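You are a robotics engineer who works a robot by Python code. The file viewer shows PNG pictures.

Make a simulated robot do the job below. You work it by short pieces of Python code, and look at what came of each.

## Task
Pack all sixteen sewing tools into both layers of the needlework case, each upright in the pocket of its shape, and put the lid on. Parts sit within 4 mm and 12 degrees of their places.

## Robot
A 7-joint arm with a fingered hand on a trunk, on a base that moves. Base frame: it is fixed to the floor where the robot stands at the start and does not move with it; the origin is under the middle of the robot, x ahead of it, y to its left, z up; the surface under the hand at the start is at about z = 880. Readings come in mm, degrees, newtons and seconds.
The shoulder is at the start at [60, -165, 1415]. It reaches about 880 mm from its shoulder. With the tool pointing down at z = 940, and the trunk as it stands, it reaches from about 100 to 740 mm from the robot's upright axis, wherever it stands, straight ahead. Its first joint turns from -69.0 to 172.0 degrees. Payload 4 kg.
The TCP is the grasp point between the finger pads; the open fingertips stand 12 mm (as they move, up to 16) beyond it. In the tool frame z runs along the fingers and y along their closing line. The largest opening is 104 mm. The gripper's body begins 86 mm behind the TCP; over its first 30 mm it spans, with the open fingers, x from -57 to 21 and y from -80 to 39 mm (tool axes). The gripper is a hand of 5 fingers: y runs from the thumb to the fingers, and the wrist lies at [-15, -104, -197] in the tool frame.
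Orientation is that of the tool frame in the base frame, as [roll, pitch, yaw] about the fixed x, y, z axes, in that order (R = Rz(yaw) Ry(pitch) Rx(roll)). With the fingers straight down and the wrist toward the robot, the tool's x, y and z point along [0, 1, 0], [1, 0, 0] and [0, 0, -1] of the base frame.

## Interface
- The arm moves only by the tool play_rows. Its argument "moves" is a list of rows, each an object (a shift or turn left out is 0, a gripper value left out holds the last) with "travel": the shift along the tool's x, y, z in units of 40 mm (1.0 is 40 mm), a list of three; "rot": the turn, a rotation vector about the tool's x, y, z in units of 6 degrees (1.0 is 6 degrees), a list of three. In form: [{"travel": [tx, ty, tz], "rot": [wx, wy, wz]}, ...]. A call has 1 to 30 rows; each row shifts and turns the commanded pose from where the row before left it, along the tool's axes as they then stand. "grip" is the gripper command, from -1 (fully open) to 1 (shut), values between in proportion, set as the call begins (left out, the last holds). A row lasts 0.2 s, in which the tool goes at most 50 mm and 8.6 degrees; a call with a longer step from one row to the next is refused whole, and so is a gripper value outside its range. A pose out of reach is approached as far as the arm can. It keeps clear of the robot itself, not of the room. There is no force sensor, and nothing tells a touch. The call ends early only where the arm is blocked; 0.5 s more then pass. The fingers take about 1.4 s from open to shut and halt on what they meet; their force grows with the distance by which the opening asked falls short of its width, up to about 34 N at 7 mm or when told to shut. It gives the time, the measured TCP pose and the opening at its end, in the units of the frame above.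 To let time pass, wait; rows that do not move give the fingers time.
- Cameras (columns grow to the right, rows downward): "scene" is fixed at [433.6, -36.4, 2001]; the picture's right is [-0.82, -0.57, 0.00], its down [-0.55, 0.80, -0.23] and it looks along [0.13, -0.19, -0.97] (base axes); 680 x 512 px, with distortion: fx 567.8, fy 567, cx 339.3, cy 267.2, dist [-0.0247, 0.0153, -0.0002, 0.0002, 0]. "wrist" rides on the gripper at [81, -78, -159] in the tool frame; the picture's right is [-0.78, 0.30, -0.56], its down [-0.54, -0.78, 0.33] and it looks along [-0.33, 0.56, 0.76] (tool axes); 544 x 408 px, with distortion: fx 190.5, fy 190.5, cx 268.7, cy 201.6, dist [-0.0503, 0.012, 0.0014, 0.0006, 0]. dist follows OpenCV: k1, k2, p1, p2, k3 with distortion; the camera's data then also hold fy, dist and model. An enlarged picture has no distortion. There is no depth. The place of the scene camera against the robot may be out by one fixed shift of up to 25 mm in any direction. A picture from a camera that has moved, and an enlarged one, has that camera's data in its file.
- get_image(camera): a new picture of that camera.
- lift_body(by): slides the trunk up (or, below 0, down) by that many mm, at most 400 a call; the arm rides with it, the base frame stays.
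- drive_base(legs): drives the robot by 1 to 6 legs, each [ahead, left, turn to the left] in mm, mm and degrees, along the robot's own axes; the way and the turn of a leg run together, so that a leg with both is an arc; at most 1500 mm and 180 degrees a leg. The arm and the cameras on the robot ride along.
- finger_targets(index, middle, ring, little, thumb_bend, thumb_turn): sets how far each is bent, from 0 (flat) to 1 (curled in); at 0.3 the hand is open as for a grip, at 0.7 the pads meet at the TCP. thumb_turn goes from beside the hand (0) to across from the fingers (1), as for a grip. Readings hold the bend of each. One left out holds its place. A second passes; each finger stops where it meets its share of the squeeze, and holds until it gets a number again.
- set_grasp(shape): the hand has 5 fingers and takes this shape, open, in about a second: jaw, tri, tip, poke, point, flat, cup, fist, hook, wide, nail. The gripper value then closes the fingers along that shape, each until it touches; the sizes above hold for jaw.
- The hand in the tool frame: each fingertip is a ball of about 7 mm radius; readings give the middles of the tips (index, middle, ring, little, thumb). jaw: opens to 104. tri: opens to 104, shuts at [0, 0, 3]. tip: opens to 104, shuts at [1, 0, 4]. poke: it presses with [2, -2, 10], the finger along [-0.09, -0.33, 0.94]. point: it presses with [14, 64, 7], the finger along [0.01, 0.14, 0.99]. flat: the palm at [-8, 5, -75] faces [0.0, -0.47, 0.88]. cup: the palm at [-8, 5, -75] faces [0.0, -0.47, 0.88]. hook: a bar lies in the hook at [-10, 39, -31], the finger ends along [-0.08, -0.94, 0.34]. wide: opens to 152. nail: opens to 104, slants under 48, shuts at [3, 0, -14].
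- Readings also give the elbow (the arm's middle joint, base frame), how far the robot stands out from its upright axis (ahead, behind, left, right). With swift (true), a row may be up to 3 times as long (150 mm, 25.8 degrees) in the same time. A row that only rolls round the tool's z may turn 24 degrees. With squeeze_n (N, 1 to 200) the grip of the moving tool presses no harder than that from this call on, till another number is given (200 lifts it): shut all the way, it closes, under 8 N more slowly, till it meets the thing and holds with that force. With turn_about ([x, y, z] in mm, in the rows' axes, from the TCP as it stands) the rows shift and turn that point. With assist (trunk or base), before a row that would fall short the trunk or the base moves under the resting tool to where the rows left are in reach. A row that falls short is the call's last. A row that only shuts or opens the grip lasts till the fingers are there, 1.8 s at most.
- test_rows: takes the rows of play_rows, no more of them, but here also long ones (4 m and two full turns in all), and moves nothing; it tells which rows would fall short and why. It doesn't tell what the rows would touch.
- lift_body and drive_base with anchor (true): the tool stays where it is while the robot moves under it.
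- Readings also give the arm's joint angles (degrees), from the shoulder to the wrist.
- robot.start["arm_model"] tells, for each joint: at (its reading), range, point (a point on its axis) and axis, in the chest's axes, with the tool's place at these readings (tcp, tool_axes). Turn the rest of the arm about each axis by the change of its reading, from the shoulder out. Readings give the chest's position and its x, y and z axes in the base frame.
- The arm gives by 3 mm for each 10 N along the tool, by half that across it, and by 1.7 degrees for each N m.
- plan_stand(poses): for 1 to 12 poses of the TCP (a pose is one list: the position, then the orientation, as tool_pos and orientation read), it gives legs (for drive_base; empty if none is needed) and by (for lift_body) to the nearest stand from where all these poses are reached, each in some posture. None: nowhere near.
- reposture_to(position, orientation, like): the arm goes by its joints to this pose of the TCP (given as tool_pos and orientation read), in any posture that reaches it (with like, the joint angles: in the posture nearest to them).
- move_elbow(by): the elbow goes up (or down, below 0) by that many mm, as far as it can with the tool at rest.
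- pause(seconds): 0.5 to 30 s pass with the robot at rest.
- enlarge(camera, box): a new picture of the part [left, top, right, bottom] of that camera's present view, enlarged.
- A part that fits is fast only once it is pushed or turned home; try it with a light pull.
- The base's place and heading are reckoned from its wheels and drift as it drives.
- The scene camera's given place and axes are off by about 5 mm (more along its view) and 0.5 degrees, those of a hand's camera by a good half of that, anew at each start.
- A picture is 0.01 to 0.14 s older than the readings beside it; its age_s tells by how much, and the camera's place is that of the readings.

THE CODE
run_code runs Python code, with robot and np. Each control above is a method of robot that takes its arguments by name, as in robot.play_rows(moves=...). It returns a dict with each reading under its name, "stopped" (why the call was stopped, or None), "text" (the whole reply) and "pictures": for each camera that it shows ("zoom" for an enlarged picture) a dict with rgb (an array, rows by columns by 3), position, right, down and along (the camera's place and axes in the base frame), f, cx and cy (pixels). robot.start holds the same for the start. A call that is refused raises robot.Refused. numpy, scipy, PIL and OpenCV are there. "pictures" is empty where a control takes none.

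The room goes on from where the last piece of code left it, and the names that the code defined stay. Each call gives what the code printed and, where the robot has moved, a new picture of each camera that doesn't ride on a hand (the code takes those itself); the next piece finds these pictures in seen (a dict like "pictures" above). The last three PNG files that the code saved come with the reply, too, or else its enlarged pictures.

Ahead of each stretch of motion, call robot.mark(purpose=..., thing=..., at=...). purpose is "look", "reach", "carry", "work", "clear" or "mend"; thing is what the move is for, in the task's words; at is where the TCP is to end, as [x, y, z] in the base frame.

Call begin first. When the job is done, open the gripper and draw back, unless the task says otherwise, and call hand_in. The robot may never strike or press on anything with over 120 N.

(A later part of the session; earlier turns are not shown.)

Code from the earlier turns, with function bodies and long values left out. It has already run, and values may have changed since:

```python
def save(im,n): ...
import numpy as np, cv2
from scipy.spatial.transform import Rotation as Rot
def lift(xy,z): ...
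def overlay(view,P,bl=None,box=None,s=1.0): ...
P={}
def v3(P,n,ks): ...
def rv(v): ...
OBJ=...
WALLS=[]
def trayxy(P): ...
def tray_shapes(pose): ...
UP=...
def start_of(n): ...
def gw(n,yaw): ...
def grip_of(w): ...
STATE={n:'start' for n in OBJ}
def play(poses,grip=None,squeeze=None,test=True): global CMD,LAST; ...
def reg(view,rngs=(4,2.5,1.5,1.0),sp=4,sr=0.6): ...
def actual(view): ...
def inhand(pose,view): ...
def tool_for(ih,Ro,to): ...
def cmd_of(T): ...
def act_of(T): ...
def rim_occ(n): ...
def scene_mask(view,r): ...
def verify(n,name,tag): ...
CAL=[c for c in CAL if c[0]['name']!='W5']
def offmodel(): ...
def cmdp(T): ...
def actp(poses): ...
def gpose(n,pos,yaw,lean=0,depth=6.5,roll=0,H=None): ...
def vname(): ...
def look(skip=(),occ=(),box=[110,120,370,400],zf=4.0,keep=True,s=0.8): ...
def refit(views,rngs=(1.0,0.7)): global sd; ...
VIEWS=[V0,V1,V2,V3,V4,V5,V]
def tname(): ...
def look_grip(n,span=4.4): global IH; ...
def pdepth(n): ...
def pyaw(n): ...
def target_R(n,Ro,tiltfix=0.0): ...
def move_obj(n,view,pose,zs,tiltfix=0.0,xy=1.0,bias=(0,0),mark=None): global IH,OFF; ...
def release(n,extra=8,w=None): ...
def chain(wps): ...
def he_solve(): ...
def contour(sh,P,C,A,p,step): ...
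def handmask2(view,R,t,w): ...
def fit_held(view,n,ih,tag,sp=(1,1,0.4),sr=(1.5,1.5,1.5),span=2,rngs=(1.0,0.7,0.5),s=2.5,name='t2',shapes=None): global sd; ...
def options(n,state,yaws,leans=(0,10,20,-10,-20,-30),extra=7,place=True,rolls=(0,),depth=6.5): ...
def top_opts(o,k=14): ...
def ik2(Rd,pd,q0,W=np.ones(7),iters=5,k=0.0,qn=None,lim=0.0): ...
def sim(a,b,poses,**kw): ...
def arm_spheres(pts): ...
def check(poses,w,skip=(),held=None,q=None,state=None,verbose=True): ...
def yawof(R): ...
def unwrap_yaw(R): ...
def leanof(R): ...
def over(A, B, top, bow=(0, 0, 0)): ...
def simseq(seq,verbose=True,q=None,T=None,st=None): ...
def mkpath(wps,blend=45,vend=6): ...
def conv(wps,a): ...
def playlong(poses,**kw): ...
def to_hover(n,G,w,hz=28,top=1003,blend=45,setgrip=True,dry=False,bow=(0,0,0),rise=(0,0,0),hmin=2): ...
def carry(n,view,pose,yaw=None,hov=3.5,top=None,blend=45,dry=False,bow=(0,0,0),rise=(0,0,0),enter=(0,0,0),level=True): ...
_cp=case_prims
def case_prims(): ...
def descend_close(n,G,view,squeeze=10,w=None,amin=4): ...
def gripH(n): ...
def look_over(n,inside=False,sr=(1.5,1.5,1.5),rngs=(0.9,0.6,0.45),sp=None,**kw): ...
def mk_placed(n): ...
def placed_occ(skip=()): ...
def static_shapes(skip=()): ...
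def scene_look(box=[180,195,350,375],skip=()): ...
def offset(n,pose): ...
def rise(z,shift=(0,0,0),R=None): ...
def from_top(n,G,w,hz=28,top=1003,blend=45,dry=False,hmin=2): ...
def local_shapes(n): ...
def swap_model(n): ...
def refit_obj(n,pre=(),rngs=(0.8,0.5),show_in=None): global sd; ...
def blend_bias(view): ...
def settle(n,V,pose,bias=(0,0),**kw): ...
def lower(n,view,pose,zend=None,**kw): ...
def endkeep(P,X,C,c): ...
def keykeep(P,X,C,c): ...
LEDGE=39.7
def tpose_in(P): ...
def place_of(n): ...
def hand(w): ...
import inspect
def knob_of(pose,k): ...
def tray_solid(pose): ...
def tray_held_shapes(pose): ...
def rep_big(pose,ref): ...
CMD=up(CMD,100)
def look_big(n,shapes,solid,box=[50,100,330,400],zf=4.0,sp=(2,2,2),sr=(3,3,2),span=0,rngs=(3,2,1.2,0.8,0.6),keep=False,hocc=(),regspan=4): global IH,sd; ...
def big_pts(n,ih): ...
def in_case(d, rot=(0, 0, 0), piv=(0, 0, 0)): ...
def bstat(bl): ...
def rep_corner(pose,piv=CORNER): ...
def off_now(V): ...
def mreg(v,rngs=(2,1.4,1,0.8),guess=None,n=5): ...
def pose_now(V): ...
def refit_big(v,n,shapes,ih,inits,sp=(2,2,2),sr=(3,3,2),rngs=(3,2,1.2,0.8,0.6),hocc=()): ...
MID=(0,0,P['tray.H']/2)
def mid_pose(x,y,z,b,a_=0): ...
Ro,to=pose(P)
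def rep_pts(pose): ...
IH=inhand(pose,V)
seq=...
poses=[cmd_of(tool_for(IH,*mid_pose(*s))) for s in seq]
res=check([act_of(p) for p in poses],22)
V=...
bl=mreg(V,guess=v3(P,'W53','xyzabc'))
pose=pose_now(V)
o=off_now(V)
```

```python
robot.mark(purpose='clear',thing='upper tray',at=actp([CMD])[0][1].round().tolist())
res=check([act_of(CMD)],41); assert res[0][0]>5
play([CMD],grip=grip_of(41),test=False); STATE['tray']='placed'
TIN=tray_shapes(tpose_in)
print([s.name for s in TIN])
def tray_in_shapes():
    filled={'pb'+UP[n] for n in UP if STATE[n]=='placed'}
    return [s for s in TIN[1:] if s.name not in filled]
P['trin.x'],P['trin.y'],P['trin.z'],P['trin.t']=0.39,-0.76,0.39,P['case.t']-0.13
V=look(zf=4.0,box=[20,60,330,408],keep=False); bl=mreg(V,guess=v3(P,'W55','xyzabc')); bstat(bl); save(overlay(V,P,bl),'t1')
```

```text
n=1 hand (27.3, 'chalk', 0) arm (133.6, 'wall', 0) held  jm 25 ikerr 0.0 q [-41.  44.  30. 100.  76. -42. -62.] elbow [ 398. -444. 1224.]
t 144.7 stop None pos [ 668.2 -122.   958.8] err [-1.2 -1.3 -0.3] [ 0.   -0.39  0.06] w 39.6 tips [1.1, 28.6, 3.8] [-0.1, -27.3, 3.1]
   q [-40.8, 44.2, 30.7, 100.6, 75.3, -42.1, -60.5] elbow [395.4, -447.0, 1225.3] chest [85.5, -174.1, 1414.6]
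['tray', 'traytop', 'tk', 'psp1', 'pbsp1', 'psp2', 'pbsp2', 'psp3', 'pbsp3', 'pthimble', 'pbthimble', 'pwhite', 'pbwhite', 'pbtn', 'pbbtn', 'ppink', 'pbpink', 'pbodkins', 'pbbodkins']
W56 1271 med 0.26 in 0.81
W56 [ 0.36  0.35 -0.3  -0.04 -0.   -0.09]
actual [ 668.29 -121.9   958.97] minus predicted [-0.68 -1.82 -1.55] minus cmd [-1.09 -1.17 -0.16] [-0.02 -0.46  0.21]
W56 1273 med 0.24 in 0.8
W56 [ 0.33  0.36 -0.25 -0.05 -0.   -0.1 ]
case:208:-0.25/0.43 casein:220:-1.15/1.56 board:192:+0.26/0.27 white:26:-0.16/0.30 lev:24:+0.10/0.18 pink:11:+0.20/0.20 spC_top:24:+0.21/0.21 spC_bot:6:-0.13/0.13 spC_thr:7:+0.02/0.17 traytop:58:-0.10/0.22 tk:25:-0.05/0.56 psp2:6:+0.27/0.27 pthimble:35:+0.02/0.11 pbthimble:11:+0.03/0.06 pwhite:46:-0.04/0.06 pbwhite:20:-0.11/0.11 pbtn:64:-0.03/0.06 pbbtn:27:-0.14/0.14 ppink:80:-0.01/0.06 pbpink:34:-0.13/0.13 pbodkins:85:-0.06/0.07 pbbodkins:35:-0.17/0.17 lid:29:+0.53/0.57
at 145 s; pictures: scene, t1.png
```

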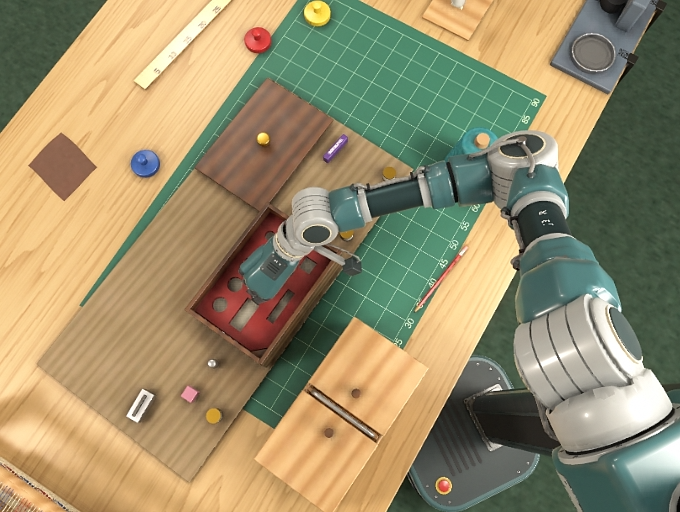

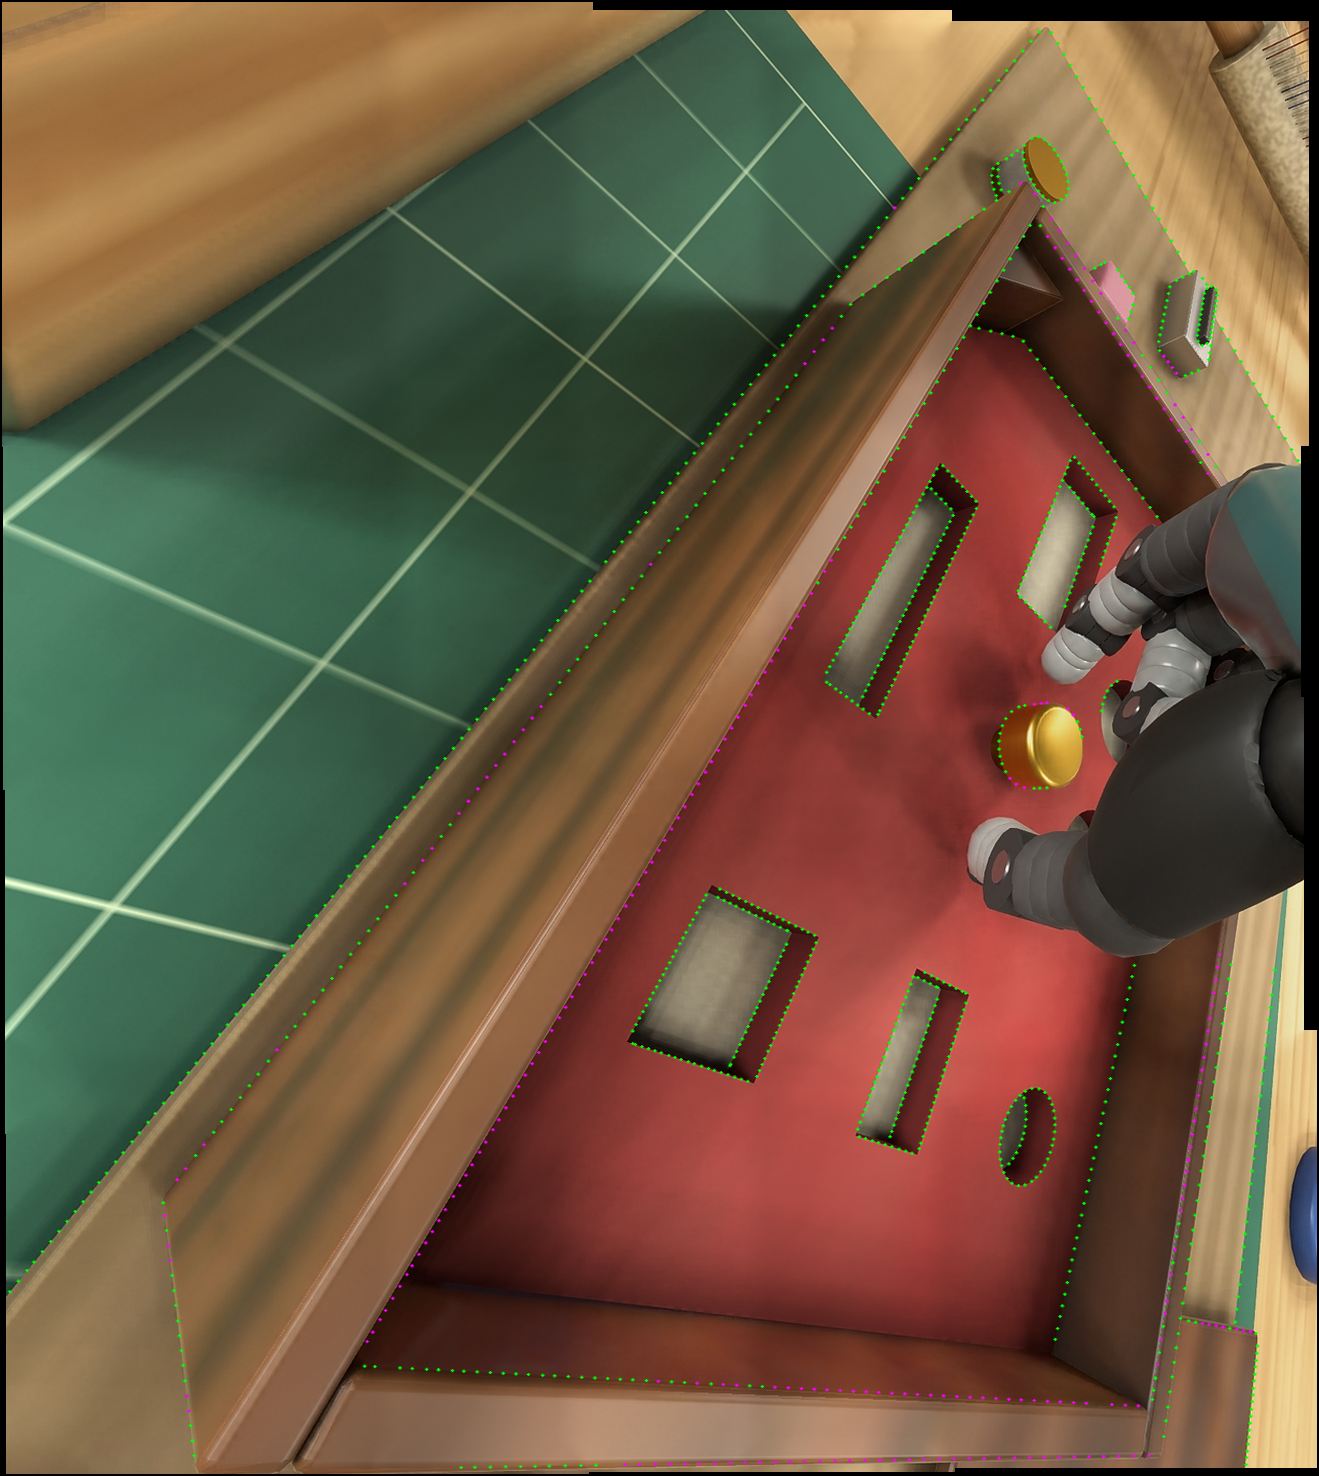

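```python
st=dict(STATE)
order=['spC','pink','bodkins','spB','spA','thimble','white','btn']
for n in order:
    ys=range(90,241,15) if OBJ[n][1]=='cyl' else (90,180)
    o=options(n,st,ys,leans=(0,10,-10,-20)); print(n,'place',top_opts(o,12))
    o=options(n,st,ys,leans=(0,10,-10,-20),extra=14,place=False); print('    pick',top_opts(o,16))
    st[n]='placed'
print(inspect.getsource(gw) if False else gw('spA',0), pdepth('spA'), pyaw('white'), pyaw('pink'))
```

```text
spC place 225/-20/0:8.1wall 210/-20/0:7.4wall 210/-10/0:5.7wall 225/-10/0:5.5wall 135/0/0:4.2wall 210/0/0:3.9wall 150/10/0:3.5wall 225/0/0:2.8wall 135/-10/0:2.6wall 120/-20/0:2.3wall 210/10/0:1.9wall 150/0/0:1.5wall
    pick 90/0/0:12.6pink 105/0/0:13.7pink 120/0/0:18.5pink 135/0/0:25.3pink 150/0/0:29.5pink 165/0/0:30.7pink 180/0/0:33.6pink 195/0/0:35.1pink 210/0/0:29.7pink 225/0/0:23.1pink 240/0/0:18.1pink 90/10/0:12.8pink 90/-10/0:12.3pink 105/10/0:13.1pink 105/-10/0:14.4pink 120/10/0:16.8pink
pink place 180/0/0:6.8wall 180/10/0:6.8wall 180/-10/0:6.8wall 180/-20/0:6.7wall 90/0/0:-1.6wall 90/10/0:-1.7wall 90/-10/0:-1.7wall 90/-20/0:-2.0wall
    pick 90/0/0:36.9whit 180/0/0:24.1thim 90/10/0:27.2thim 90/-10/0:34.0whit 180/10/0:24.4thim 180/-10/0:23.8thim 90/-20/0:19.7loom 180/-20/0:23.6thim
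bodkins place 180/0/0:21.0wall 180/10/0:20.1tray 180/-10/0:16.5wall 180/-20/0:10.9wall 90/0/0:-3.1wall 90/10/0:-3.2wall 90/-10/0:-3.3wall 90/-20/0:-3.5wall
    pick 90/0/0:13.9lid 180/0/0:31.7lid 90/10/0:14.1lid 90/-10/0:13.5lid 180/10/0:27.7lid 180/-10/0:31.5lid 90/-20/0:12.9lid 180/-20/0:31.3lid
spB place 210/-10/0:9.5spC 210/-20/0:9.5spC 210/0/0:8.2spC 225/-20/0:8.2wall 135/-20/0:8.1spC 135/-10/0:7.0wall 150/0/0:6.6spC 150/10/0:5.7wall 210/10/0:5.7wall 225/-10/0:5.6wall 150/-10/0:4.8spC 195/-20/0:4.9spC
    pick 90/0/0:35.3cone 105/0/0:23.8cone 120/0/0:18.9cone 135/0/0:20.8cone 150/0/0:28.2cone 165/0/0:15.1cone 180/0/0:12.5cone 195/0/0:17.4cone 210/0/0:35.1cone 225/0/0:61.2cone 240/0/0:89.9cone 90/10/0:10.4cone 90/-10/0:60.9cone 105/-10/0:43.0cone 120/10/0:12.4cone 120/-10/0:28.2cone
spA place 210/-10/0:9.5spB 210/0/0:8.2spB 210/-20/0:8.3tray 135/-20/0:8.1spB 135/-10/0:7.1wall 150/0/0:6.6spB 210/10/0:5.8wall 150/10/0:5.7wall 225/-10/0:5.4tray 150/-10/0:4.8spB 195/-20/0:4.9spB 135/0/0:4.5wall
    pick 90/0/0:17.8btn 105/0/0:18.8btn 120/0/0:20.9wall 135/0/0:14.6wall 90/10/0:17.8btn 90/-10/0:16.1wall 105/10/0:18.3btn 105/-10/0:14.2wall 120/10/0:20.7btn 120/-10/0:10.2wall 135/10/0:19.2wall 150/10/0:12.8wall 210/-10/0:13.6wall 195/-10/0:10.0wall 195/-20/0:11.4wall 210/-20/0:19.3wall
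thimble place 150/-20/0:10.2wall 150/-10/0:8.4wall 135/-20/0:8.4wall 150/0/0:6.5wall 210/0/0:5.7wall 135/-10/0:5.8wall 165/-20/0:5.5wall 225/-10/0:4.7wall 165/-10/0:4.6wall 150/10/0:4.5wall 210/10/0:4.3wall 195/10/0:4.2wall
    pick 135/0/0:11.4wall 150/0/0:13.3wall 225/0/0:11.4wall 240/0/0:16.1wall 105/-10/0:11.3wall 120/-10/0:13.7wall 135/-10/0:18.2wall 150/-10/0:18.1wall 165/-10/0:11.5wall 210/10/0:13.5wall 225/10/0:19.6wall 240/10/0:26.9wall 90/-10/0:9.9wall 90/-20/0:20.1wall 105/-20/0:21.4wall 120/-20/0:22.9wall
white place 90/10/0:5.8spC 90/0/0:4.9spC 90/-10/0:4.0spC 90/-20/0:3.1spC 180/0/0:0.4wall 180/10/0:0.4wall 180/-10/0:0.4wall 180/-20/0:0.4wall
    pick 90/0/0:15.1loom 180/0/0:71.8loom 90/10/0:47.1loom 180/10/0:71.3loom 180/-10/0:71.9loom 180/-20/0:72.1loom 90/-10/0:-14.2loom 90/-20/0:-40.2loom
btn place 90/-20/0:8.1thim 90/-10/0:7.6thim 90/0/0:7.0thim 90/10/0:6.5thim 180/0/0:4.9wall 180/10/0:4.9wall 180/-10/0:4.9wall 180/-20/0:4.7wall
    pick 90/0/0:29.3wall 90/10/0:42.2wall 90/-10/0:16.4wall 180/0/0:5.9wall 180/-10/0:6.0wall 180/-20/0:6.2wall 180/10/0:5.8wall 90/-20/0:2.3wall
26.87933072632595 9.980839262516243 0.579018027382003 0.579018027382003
at 145 s; pictures: none, as the robot has not moved
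```

```python
simseq([('spC',212,220,-20),('spB',225,212,-12),('spA',212,212,-15),('pink',180,180,-5),('bodkins',180,180,-12),('thimble',148,150,-16),('btn',90,90,0),('white',90,90,10)]);
simseq([('spC',212,220,-20),('pink',180,180,-5),('bodkins',180,180,-12),('spB',140,142,-8),('spA',125,140,-5),('thimble',148,150,-16),('btn',90,90,0),('white',90,90,10)]);
```

```text
spC     pick   212 -20 n 13 hand (8.2, 'board') arm (81.0, 'handle') held  jm 28 err 0.0 [  8.  43. -17.  82.  71. -47. -75.]
spC     place  220 -20 n 12 hand (10.0, 'wall') arm (88.3, 'handle') held (15.4, 'tape') jm 48 err 0.0 [  -7.   57.    4.   71.  102.  -63. -111.]
spB     pick   225 -12 n 16 hand (8.2, 'board') arm (89.5, 'cone') held  jm 6 err 0.0 [ -46.   44.   50.   47.   98.  -94. -158.]
spB     place  212 -12 n 16 hand (10.3, 'spC') arm (98.5, 'cone') held (17.5, 'needles') jm 7 err 0.0 [ -10.   53.   15.   70.   94.  -71. -102.]
spA     pick   212 -15 n 12 hand (8.1, 'board') arm (109.5, 'cone') held  jm 13 err 0.0 [ -45.   34.   47.   80.   96.  -77. -125.]
spA     place  212 -15 n 11 hand (9.3, 'trayknob') arm (116.4, 'cone') held (17.6, 'needles') jm 13 err 0.0 [ -20.   52.   25.   72.   96.  -71. -108.]
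pink    pick   180 -5 n 13 hand (7.1, 'board') arm (91.2, 'wall') held  jm 45 err 0.0 [ 16.  40. -13.  69.  66. -51. -49.]
pink    place  180 -5 n 14 hand (6.8, 'wall') arm (106.0, 'wall') held (10.8, 'bottle') jm 15 err 0.0 [-47.  40.  40.  97.  89. -56. -71.]
bodkins pick   180 -12 n 12 hand (6.5, 'board') arm (106.7, 'cone') held  jm 13 err 0.0 [ -33.   48.   54.   34.  100.  -74. -123.]
bodkins place  180 -12 n 15 hand (15.4, 'wall') arm (112.4, 'cone') held (15.2, 'bar') jm 14 err 0.0 [-37.  39.  30. 105.  69. -51. -55.]
thimble pick   148 -16 n 12 hand (8.4, 'board') arm (49.3, 'handle') held  jm 32 err 0.0 [ -2.  28.   4.  92.  12. -54.  -1.]
thimble place  150 -16 n 13 hand (9.5, 'wall') arm (57.3, 'handle') held (19.3, 'green') jm 26 err 0.0 [-38.  37.  39.  97.  55. -45. -35.]
btn     pick   90 0 n 15 hand (4.4, 'board') arm (105.2, 'wall') held  jm 24 err 0.0 [-30.  12.  53. 100.  23. -53.  14.]
btn     place  90 0 n 9 hand (7.0, 'thimble') arm (117.9, 'wall') held (19.2, 'hooks') jm 27 err 0.0 [-23.  15.  44. 110.  10. -68.  28.]
white   pick   90 10 n 16 hand (5.2, 'board') arm (24.1, 'handle') held  jm 29 err 0.0 [ 28.  13.  10.  58. -12. -54.  48.]
white   place  90 10 n 13 hand (5.8, 'spC') arm (28.7, 'handle') held (16.2, 'ledge') jm 30 err 0.0 [-10.  12.  31. 108.   2. -69.  39.]
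total rows 212
spC     pick   212 -20 n 13 hand (8.2, 'board') arm (81.0, 'handle') held  jm 28 err 0.0 [  8.  43. -17.  82.  71. -47. -75.]
spC     place  220 -20 n 12 hand (10.0, 'wall') arm (88.3, 'handle') held (15.4, 'tape') jm 48 err 0.0 [  -7.   57.    4.   71.  102.  -63. -111.]
pink    pick   180 -5 n 12 hand (7.1, 'board') arm (91.2, 'wall') held  jm 55 err 0.0 [ 18.  44. -21.  69.  71. -47. -47.]
pink    place  180 -5 n 14 hand (6.8, 'wall') arm (106.0, 'wall') held (10.8, 'bottle') jm 8 err 0.0 [-51.  43.  39.  97.  93. -51. -71.]
bodkins pick   180 -12 n 12 hand (6.5, 'board') arm (107.4, 'cone') held  jm 8 err 0.0 [ -34.   49.   53.   34.  103.  -73. -123.]
bodkins place  180 -12 n 15 hand (15.4, 'wall') arm (113.2, 'cone') held (15.2, 'bar') jm 13 err 0.0 [-38.  40.  29. 105.  69. -49. -54.]
spB     pick   140 -8 n 16 hand (8.2, 'board') arm (22.6, 'cone') held  jm 8 err 0.0 [-47.  15.  68.  81.  84. -57. -77.]
spB     place  142 -8 n 16 hand (7.9, 'spC') arm (36.2, 'cone') held (17.5, 'needles') jm 12 err 0.0 [-17.  32.  30.  96.  39. -58. -17.]
spA     pick   125 -5 n 12 hand (8.1, 'board') arm (134.9, 'cone') held  jm 20 err 0.0 [-43.  11.  52. 104.  50. -47. -27.]
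spA     place  140 -5 n 12 hand (8.0, 'wall') arm (138.6, 'wall') held (17.6, 'needles') jm 19 err 0.0 [-24.  34.  36.  95.  47. -55. -19.]
thimble pick   148 -16 n 11 hand (8.4, 'board') arm (49.3, 'handle') held  jm 38 err 0.0 [ -2.  28.   4.  92.  12. -54.  -1.]
thimble place  150 -16 n 13 hand (9.5, 'wall') arm (57.3, 'handle') held (19.3, 'green') jm 26 err 0.0 [-38.  37.  39.  97.  55. -45. -35.]
btn     pick   90 0 n 15 hand (4.4, 'board') arm (105.2, 'wall') held  jm 24 err 0.0 [-30.  12.  53. 100.  23. -53.  14.]
btn     place  90 0 n 9 hand (7.0, 'thimble') arm (117.9, 'wall') held (19.2, 'hooks') jm 27 err 0.0 [-23.  15.  44. 110.  10. -68.  28.]
white   pick   90 10 n 16 hand (5.2, 'board') arm (24.1, 'handle') held  jm 29 err 0.0 [ 28.  13.  10.  58. -12. -54.  48.]
white   place  90 10 n 13 hand (5.8, 'spC') arm (28.7, 'handle') held (16.2, 'ledge') jm 30 err 0.0 [-10.  12.  31. 108.   2. -69.  39.]
total rows 211
at 145 s; pictures: none, as the robot has not moved
```

```python
CAL.append((V,CMD))
src=inspect.getsource(lower).replace('[2]-7\n','[2]-8.0\n'); exec(src)
n='spC'; G=gpose(n,start_of(n),212,-20,6.3)
to_hover(n,G,41,setgrip=False)
V=look(zf=5.0)
```

```text
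n=13 hand (9.2, 'trayknob', 0) arm (96.9, 'handle', 12) held  jm 24 ikerr 0.0 q [  8.  45. -16.  86.  71. -49. -71.] elbow [ 486. -272. 1175.]
t 148.5 stop None pos [603.7 132.2 934.8] err [-0.7 -1.6 -1.8] [ 0.2  -0.05  0.18] w 39.4 tips [1.1, 28.6, 3.8] [-0.1, -27.3, 3.1]
   q [6.9, 44.6, -14.8, 87.1, 69.8, -49.4, -70.2] elbow [481.9, -274.3, 1168.4] chest [84.8, -172.1, 1414.4]
W57 552 med 0.4 in 0.75
W57 [ 1.47  1.44 -0.74  0.17  0.02 -0.03]
actual [604.97 134.22 935.  ] minus predicted [ 0.67 -0.66 -3.13] minus cmd [ 0.54  0.46 -1.64] [ 0.5  -0.2   0.25]
at 149 s; pictures: scene, t1.png
```

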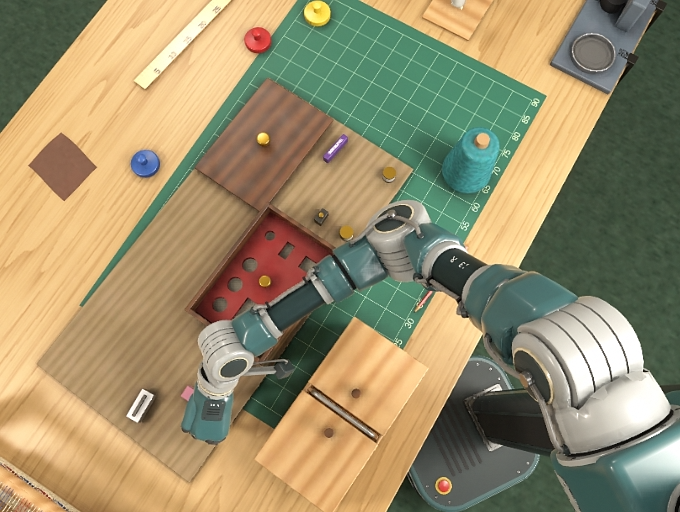

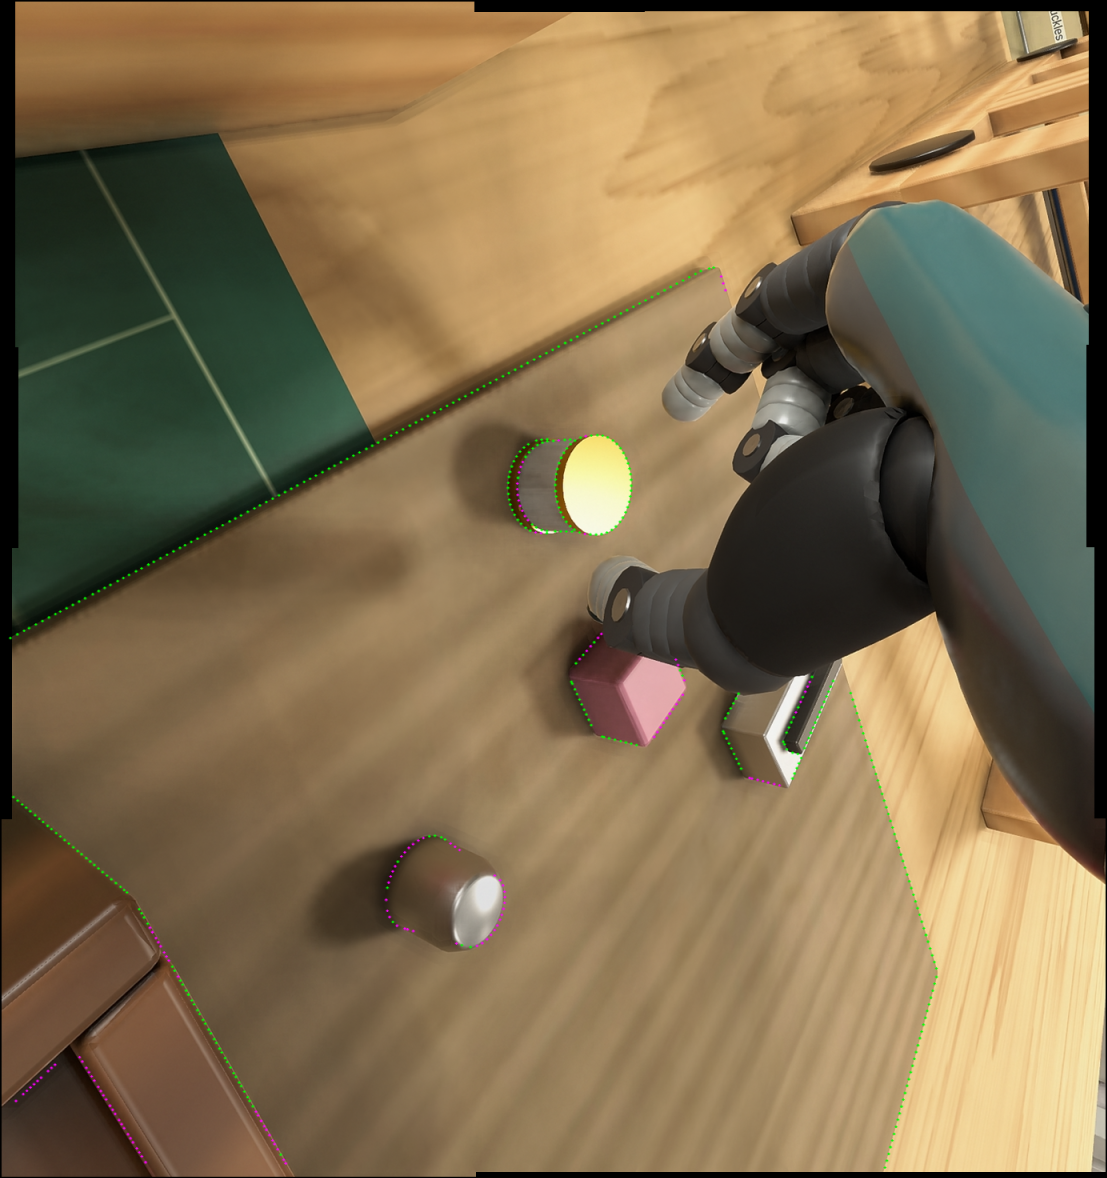

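```python
def drop(v,names=('casein',)): v['shapes']=[s for s in v['shapes'] if s.name not in names]
drop(V,('casein',)); bl=mreg(V); bstat(bl); print(actual(V)[1]-CMD[1])
VIEWS.append(V); refit_obj('thimble'); refit_obj('pink'); bl=reg(V,(1,0.7)); bstat(bl); print(actual(V)[1]-CMD[1])
```

```text
W57 520 med 0.37 in 0.8
W57 [ 1.46  1.43 -0.76  0.18  0.02 -0.04]
case:82:+0.04/0.31 board:188:-0.31/0.38 white:27:-0.52/0.52 lev:31:+0.22/0.27 pink:41:+0.09/0.65 spC_top:50:+0.17/0.23 spC_bot:25:-0.02/0.08 spC_thr:30:+0.48/0.48 thimble:46:+1.82/2.13
[ 0.53327856  0.45587646 -1.64671608]
thimble.x=667.7±0.0 | thimble.y=61.9±0.0 | thimble.W=18.1±0.1 | thimble.H=21.8±0.2 | thimble.r=0.1±0.2 | thimble.W1=13.1±0.2
pink.x=666.9±0.0 | pink.y=132.0±0.0 | pink.W=24.1±0.1 | pink.H=21.0±0.1 | pink.t=3.6±0.1 | pink.L=24.1±0.1 | pink.r=2.4±0.1
W57 519 med 0.37 in 0.82
W57 [ 1.44  1.45 -0.68  0.16  0.02 -0.04]
case:82:-0.06/0.39 board:188:-0.32/0.38 white:27:-0.50/0.50 lev:31:+0.15/0.31 pink:41:+0.05/0.56 spC_top:50:+0.15/0.20 spC_bot:25:-0.01/0.08 spC_thr:30:+0.49/0.49 thimble:45:+0.64/1.30
[ 0.51874612  0.44199442 -1.60697642]
at 149 s; pictures: t3.png
```

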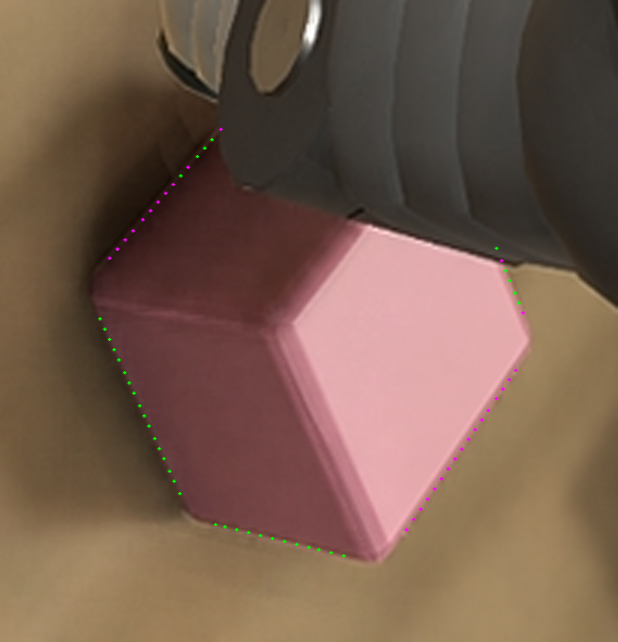

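```python
G=gpose(n,start_of(n),212,-20,6.7)
descend_close(n,G,V)
V,pose=look_grip(n)
```

```text
n=3 hand (8.0, 'board', 2) arm (80.3, 'handle', 2) held  jm 60 ikerr 0.0 q [  8.  42. -16.  82.  71. -48. -74.] elbow [ 476. -263. 1165.]
t 149.6 stop None pos [602.4 134.8 909.7] err [-1.4  0.4 -1.6] [ 0.2  -0.27  0.25] w 39.4 tips [1.1, 28.6, 3.8] [-0.1, -27.3, 3.1]
   q [7.4, 42.7, -16.0, 83.5, 69.6, -47.6, -73.0] elbow [475.0, -266.9, 1162.7] chest [84.7, -172.0, 1414.4]
t 151.1 stop None pos [603.2 133.5 910.9] err [-0.6 -0.9 -0.4] [ 0.2  -0.27  0.15] w 20.7 tips [-0.6, 16.0, 3.3] [0.3, -20.1, 3.2]
   q [7.4, 42.7, -16.0, 83.4, 69.7, -47.7, -73.1] elbow [475.0, -266.9, 1162.7] chest [84.7, -172.0, 1414.4]
W58 427 med 0.45 in 0.85
W58 [ 2.49  2.54 -0.91  0.22 -0.1  -0.04]
actual [604.38 134.33 910.94] minus predicted [ 0.43 -1.01 -0.6 ] minus cmd [ 0.62 -0.11 -0.4 ] [ 0.46 -0.36  0.3 ]
coarse [ 7.38  0.8  -0.8   0.    0.  ]
W58 219 med 0.26 in 0.9
c55.x=0.9±0.1 | c55.y=-1.0±0.2 | c55.z=0.2±0.2 | c55.a=-0.1±0.3 | c55.b=0.1±0.3 | c55.c=0.5±3.2
in hand: bottom [ 7.4  0.2 24.5] centre at pad height [1.8 0.2 9.4] tilt [-0.1  0.1] dz 0.2
at 151 s; pictures: scene, t1.png, t2.png
```

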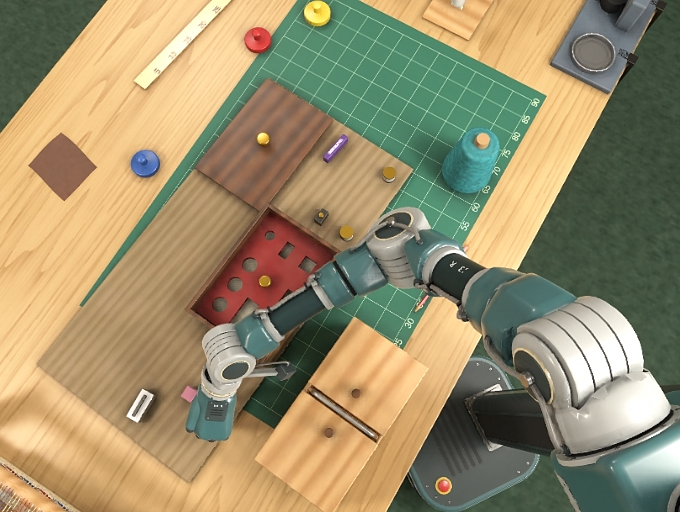

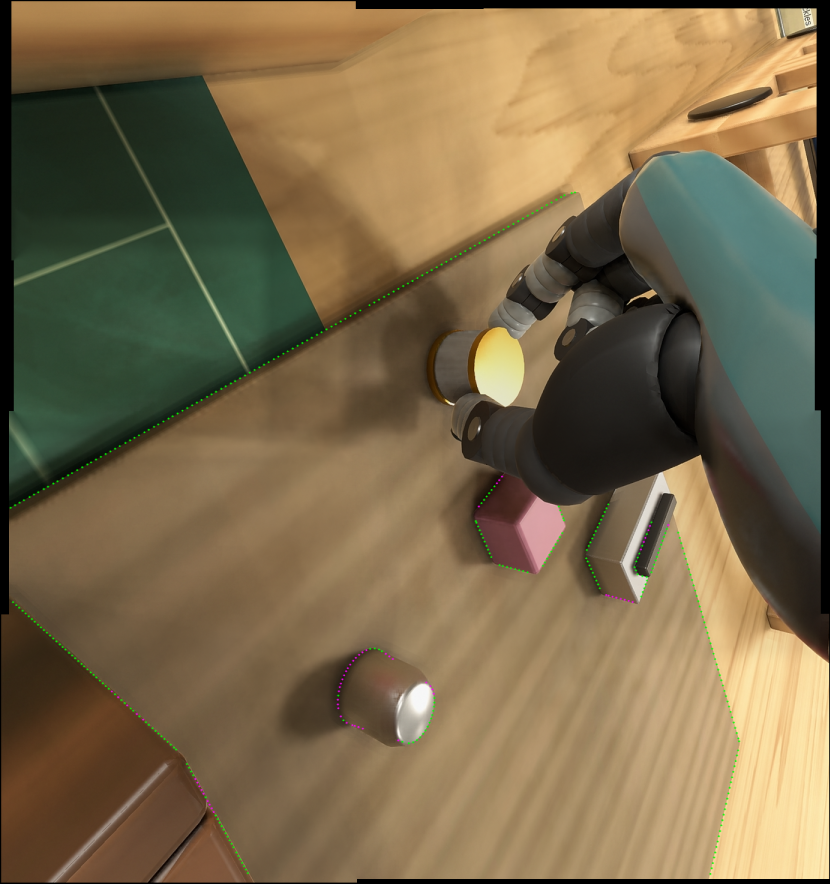

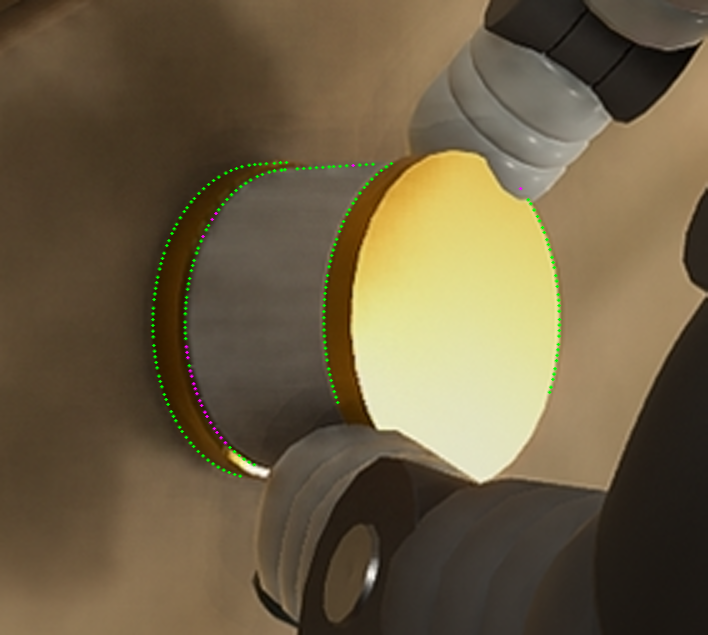

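```python
carry(n,V,pose,yaw=219)
V,pose=look_over(n)
```

```text
n=11 hand (13.6, 'wall', 10) arm (88.9, 'handle', 0) held (19.1, 'wall', 10) jm 49 ikerr 0.0 q [  -9.   58.    7.   74.  101.  -62. -107.] elbow [ 500. -351. 1235.]
t 153.9 stop None pos [713.6 -37.2 967.8] err [-1.6  0.5 -0.2] [ 0.16 -0.19  0.09] w 20.5 tips [-0.6, 16.0, 3.3] [0.3, -20.1, 3.2]
   q [-10.5, 56.2, 9.4, 76.0, 98.2, -63.3, -105.8] elbow [494.7, -350.5, 1228.5] chest [86.2, -173.2, 1415.3]
W59 1329 med 0.29 in 0.8
W59 [ 0.89  0.93 -0.06 -0.04 -0.13 -0.06]
actual [714.75 -37.98 968.07] minus predicted [-0.83 -1.13 -0.09] minus cmd [-0.45 -0.29  0.05] [ 0.06 -0.37  0.19]
coarse [ 7.99 -0.   -0.8   0.    0.  ]
W59 219 med 0.18 in 0.89
c56.x=-0.2±0.1 | c56.y=-0.3±0.2 | c56.z=-0.1±0.2 | c56.a=0.2±0.3 | c56.b=0.4±0.3 | c56.c=0.1±1.4
spC bottom - pocket floor [-1.03 -1.47 13.35] tilt [-0.1  0.4] yaw -
at 154 s; pictures: scene, t1.png, t2.png
```

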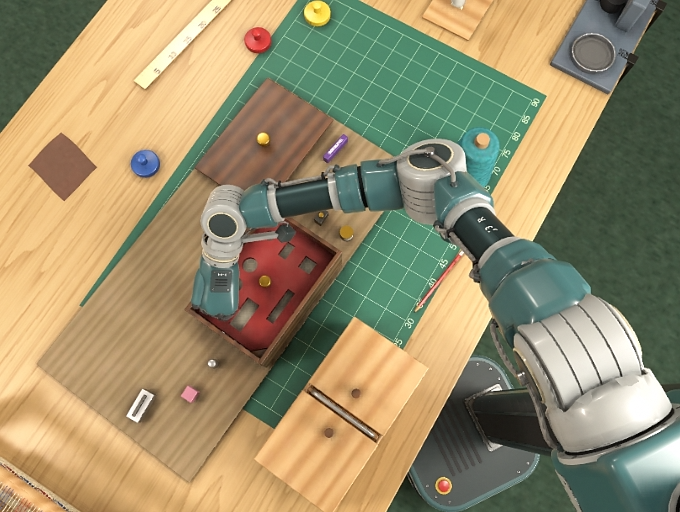

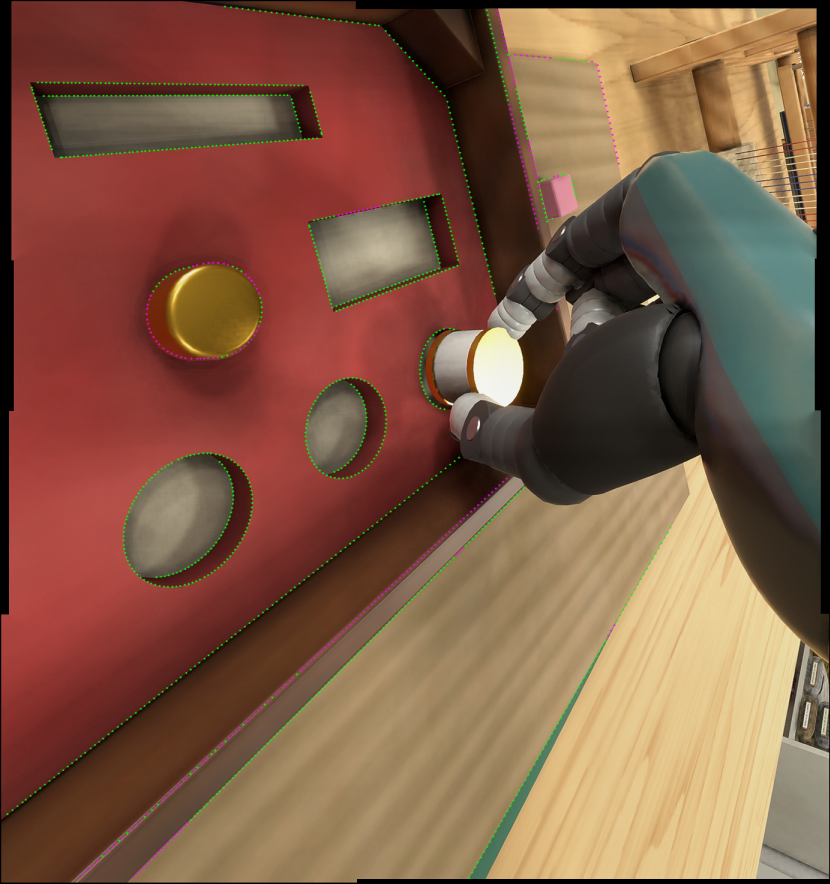

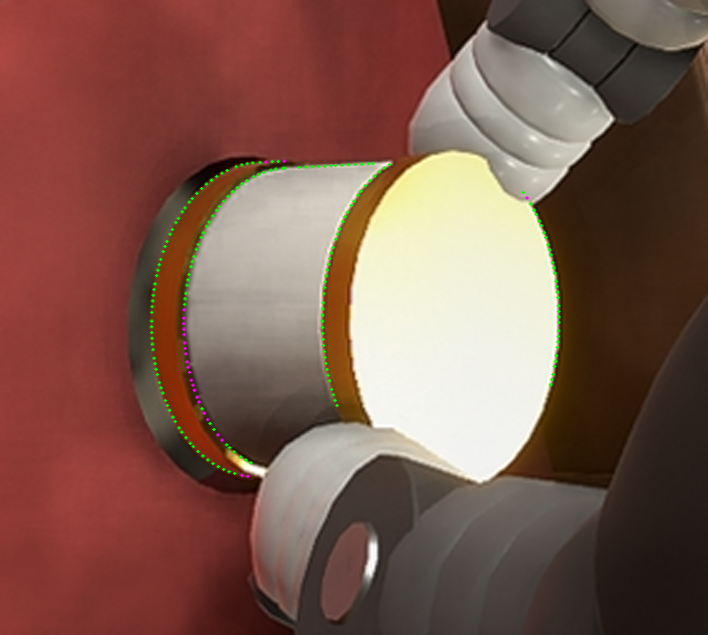

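```python
_ss0=static_shapes
def static_shapes(skip=()): return [s for s in _ss0(skip) if s.name!='casein' and s.name!='tk']
V,pose=settle(n,V,pose)
```

```text
n=3 hand (14.4, 'wall', 2) arm (140.5, 'wall', 2) held  jm 51 ikerr 0.0 q [  -9.   56.    9.   74.   98.  -64. -107.] elbow [ 496. -349. 1226.]
t 154.9 stop None pos [715.8 -37.8 966.3] err [-0.1 -1.2  0.5] [ 0.16 -0.19  0.09] w 20.5 tips [-0.6, 16.0, 3.3] [0.3, -20.1, 3.2]
   q [-9.7, 56.0, 8.8, 75.2, 98.1, -63.4, -106.2] elbow [493.2, -352.1, 1229.9] chest [86.3, -173.1, 1415.3]
W60 1096 med 0.2 in 0.89
W60 [ 1.05  1.4  -1.   -0.07 -0.17 -0.15]
actual [716.36 -37.01 965.34] minus predicted [ 0.44 -0.7  -0.52] minus cmd [ 0.45 -0.38 -0.41] [ 0.07 -0.37  0.17]
coarse [ 7.96 -0.   -0.    0.    0.  ]
W60 220 med 0.21 in 0.89
c57.x=-0.0±0.1 | c57.y=0.0±0.2 | c57.z=-0.0±0.2 | c57.a=0.0±0.2 | c57.b=0.1±0.2 | c57.c=0.0±0.5
spC bottom - pocket floor [ 0.56 -0.49 10.62] tilt [-0.   0.5] yaw -
zs [10.3  9.2  6.5  3.7  1. ]
n=5 hand (13.0, 'wall', 4) arm (130.5, 'wall', 4) held  jm 51 ikerr 0.0 q [  -8.   55.    8.   73.   98.  -64. -108.] elbow [ 495. -345. 1221.]
t 156.3 stop None pos [716.2 -36.8 955.8] err [ 0.6 -0.3 -0.4] [ 0.1  -0.11  0.09] w 20.5 tips [-0.6, 16.0, 3.3] [0.3, -20.1, 3.2]
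   q [-8.7, 55.1, 7.9, 73.7, 97.7, -63.2, -107.4] elbow [494.1, -346.0, 1222.1] chest [86.3, -173.0, 1415.3]
W61 1082 med 0.19 in 0.9
W61 [ 1.37  1.19 -0.34 -0.01 -0.05 -0.09]
actual [716.2  -37.09 955.66] minus predicted [ 0.48 -0.76 -0.5 ] minus cmd [ 0.64 -0.61 -0.5 ] [ 0.09 -0.35  0.15]
coarse [ 7.99  0.4  -0.4   0.    0.  ]
W61 88 med 0.11 in 0.98
c58.x=-0.1±0.3 | c58.y=-0.1±0.9 | c58.z=0.0±0.7 | c58.a=0.1±0.5 | c58.b=0.3±0.4 | c58.c=0.0±2.0
spC bottom - pocket floor [ 0.23 -0.61  0.97] tilt [0.1 0.8] yaw -
at 156 s; pictures: scene, t1.png, t2.png
```

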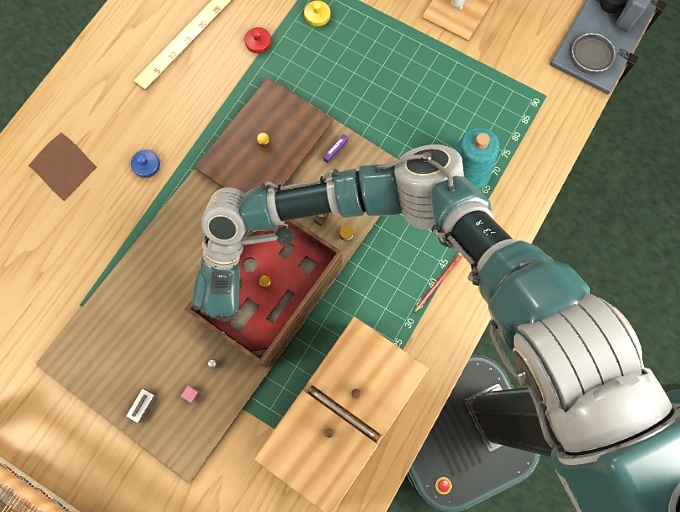

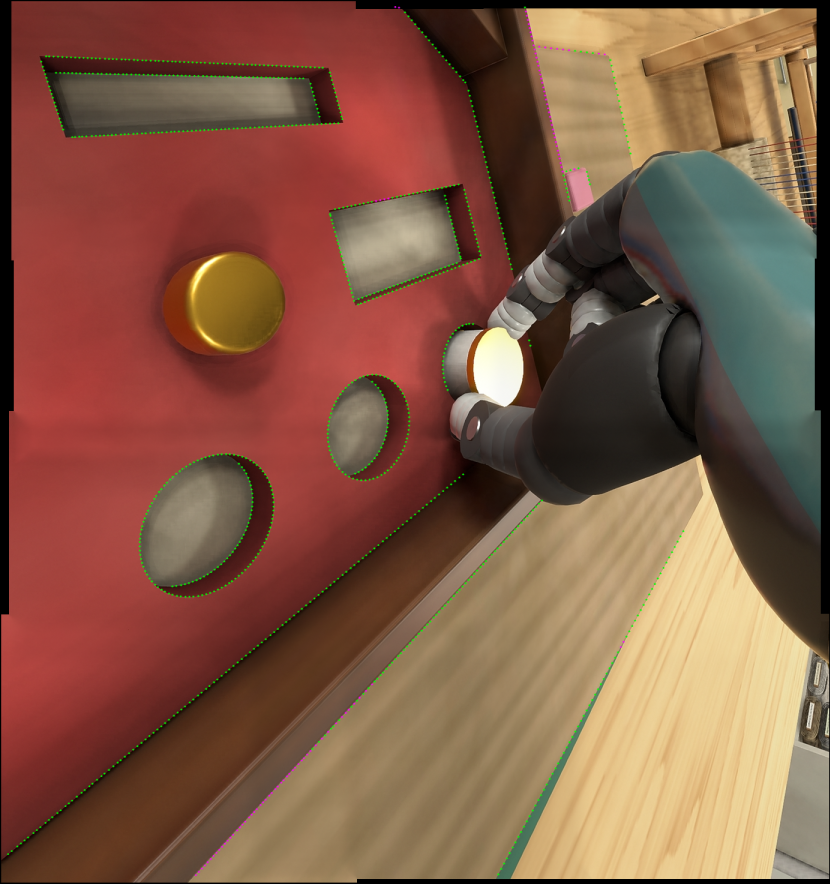

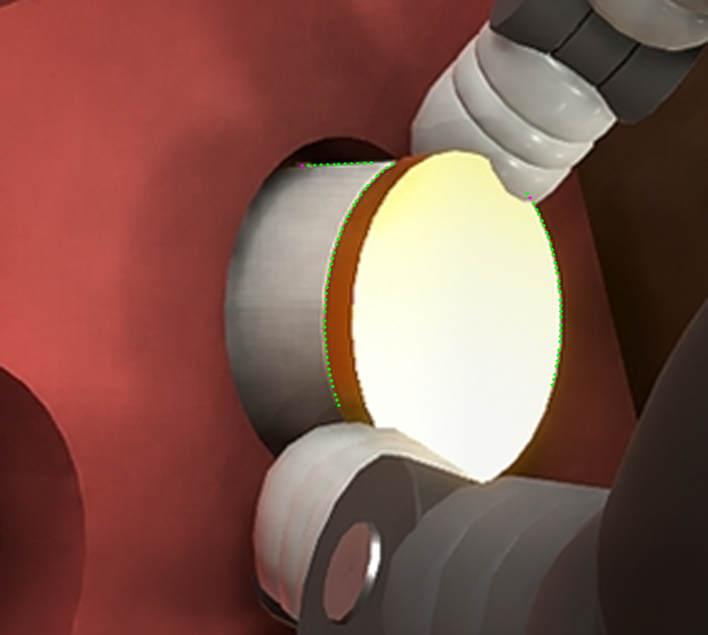

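```python
assert check(actp([CMD]),38)[0][0]>3
release(n,w=27,extra=11)
n='pink'; G=gpose(n,start_of(n),180+P['pink.t'],-5,6.0)
to_hover(n,G,38,setgrip=False)
V=look(zf=5.0)
```

```text
n=1 hand (9.3, 'wall', 0) arm (130.6, 'wall', 0) held  jm 51 ikerr 0.0 q [  -8.   55.    8.   72.   98.  -64. -108.] elbow [ 495. -344. 1221.]
t 158.0 stop None pos [716.3 -37.  956.1] err [ 0.7 -0.5 -0.1] [ 0.16 -0.19  0.09] w 36.0 tips [0.4, 26.5, 3.6] [-0.2, -26.7, 3.2]
   q [-8.7, 55.1, 7.9, 73.8, 97.7, -63.2, -107.4] elbow [494.1, -346.0, 1222.1] chest [86.3, -173.1, 1415.3]
n=12 hand (6.0, 'spC', 0) arm (119.5, 'wall', 11) held  jm 51 ikerr 0.0 q [ 16.  45. -16.  74.  67. -51. -44.] elbow [ 502. -240. 1184.]
t 160.9 stop None pos [666.5 129.  935.7] err [-1.  -1.5 -0.6] [ 0.06 -0.33  0.37] w 36.0 tips [0.4, 26.5, 3.6] [-0.2, -26.7, 3.2]
   q [15.4, 44.6, -15.7, 75.2, 66.6, -51.4, -42.7] elbow [500.4, -243.6, 1181.5] chest [86.7, -171.9, 1414.4]
W62 382 med 0.24 in 0.86
W62 [ 2.65  1.02  0.17 -0.18  0.08  0.06]
actual [667.63 129.64 934.63] minus predicted [-0.65 -1.54 -2.71] minus cmd [ 0.18 -0.84 -1.67] [ 0.02 -0.21  0.53]
at 161 s; pictures: scene, t1.png
```

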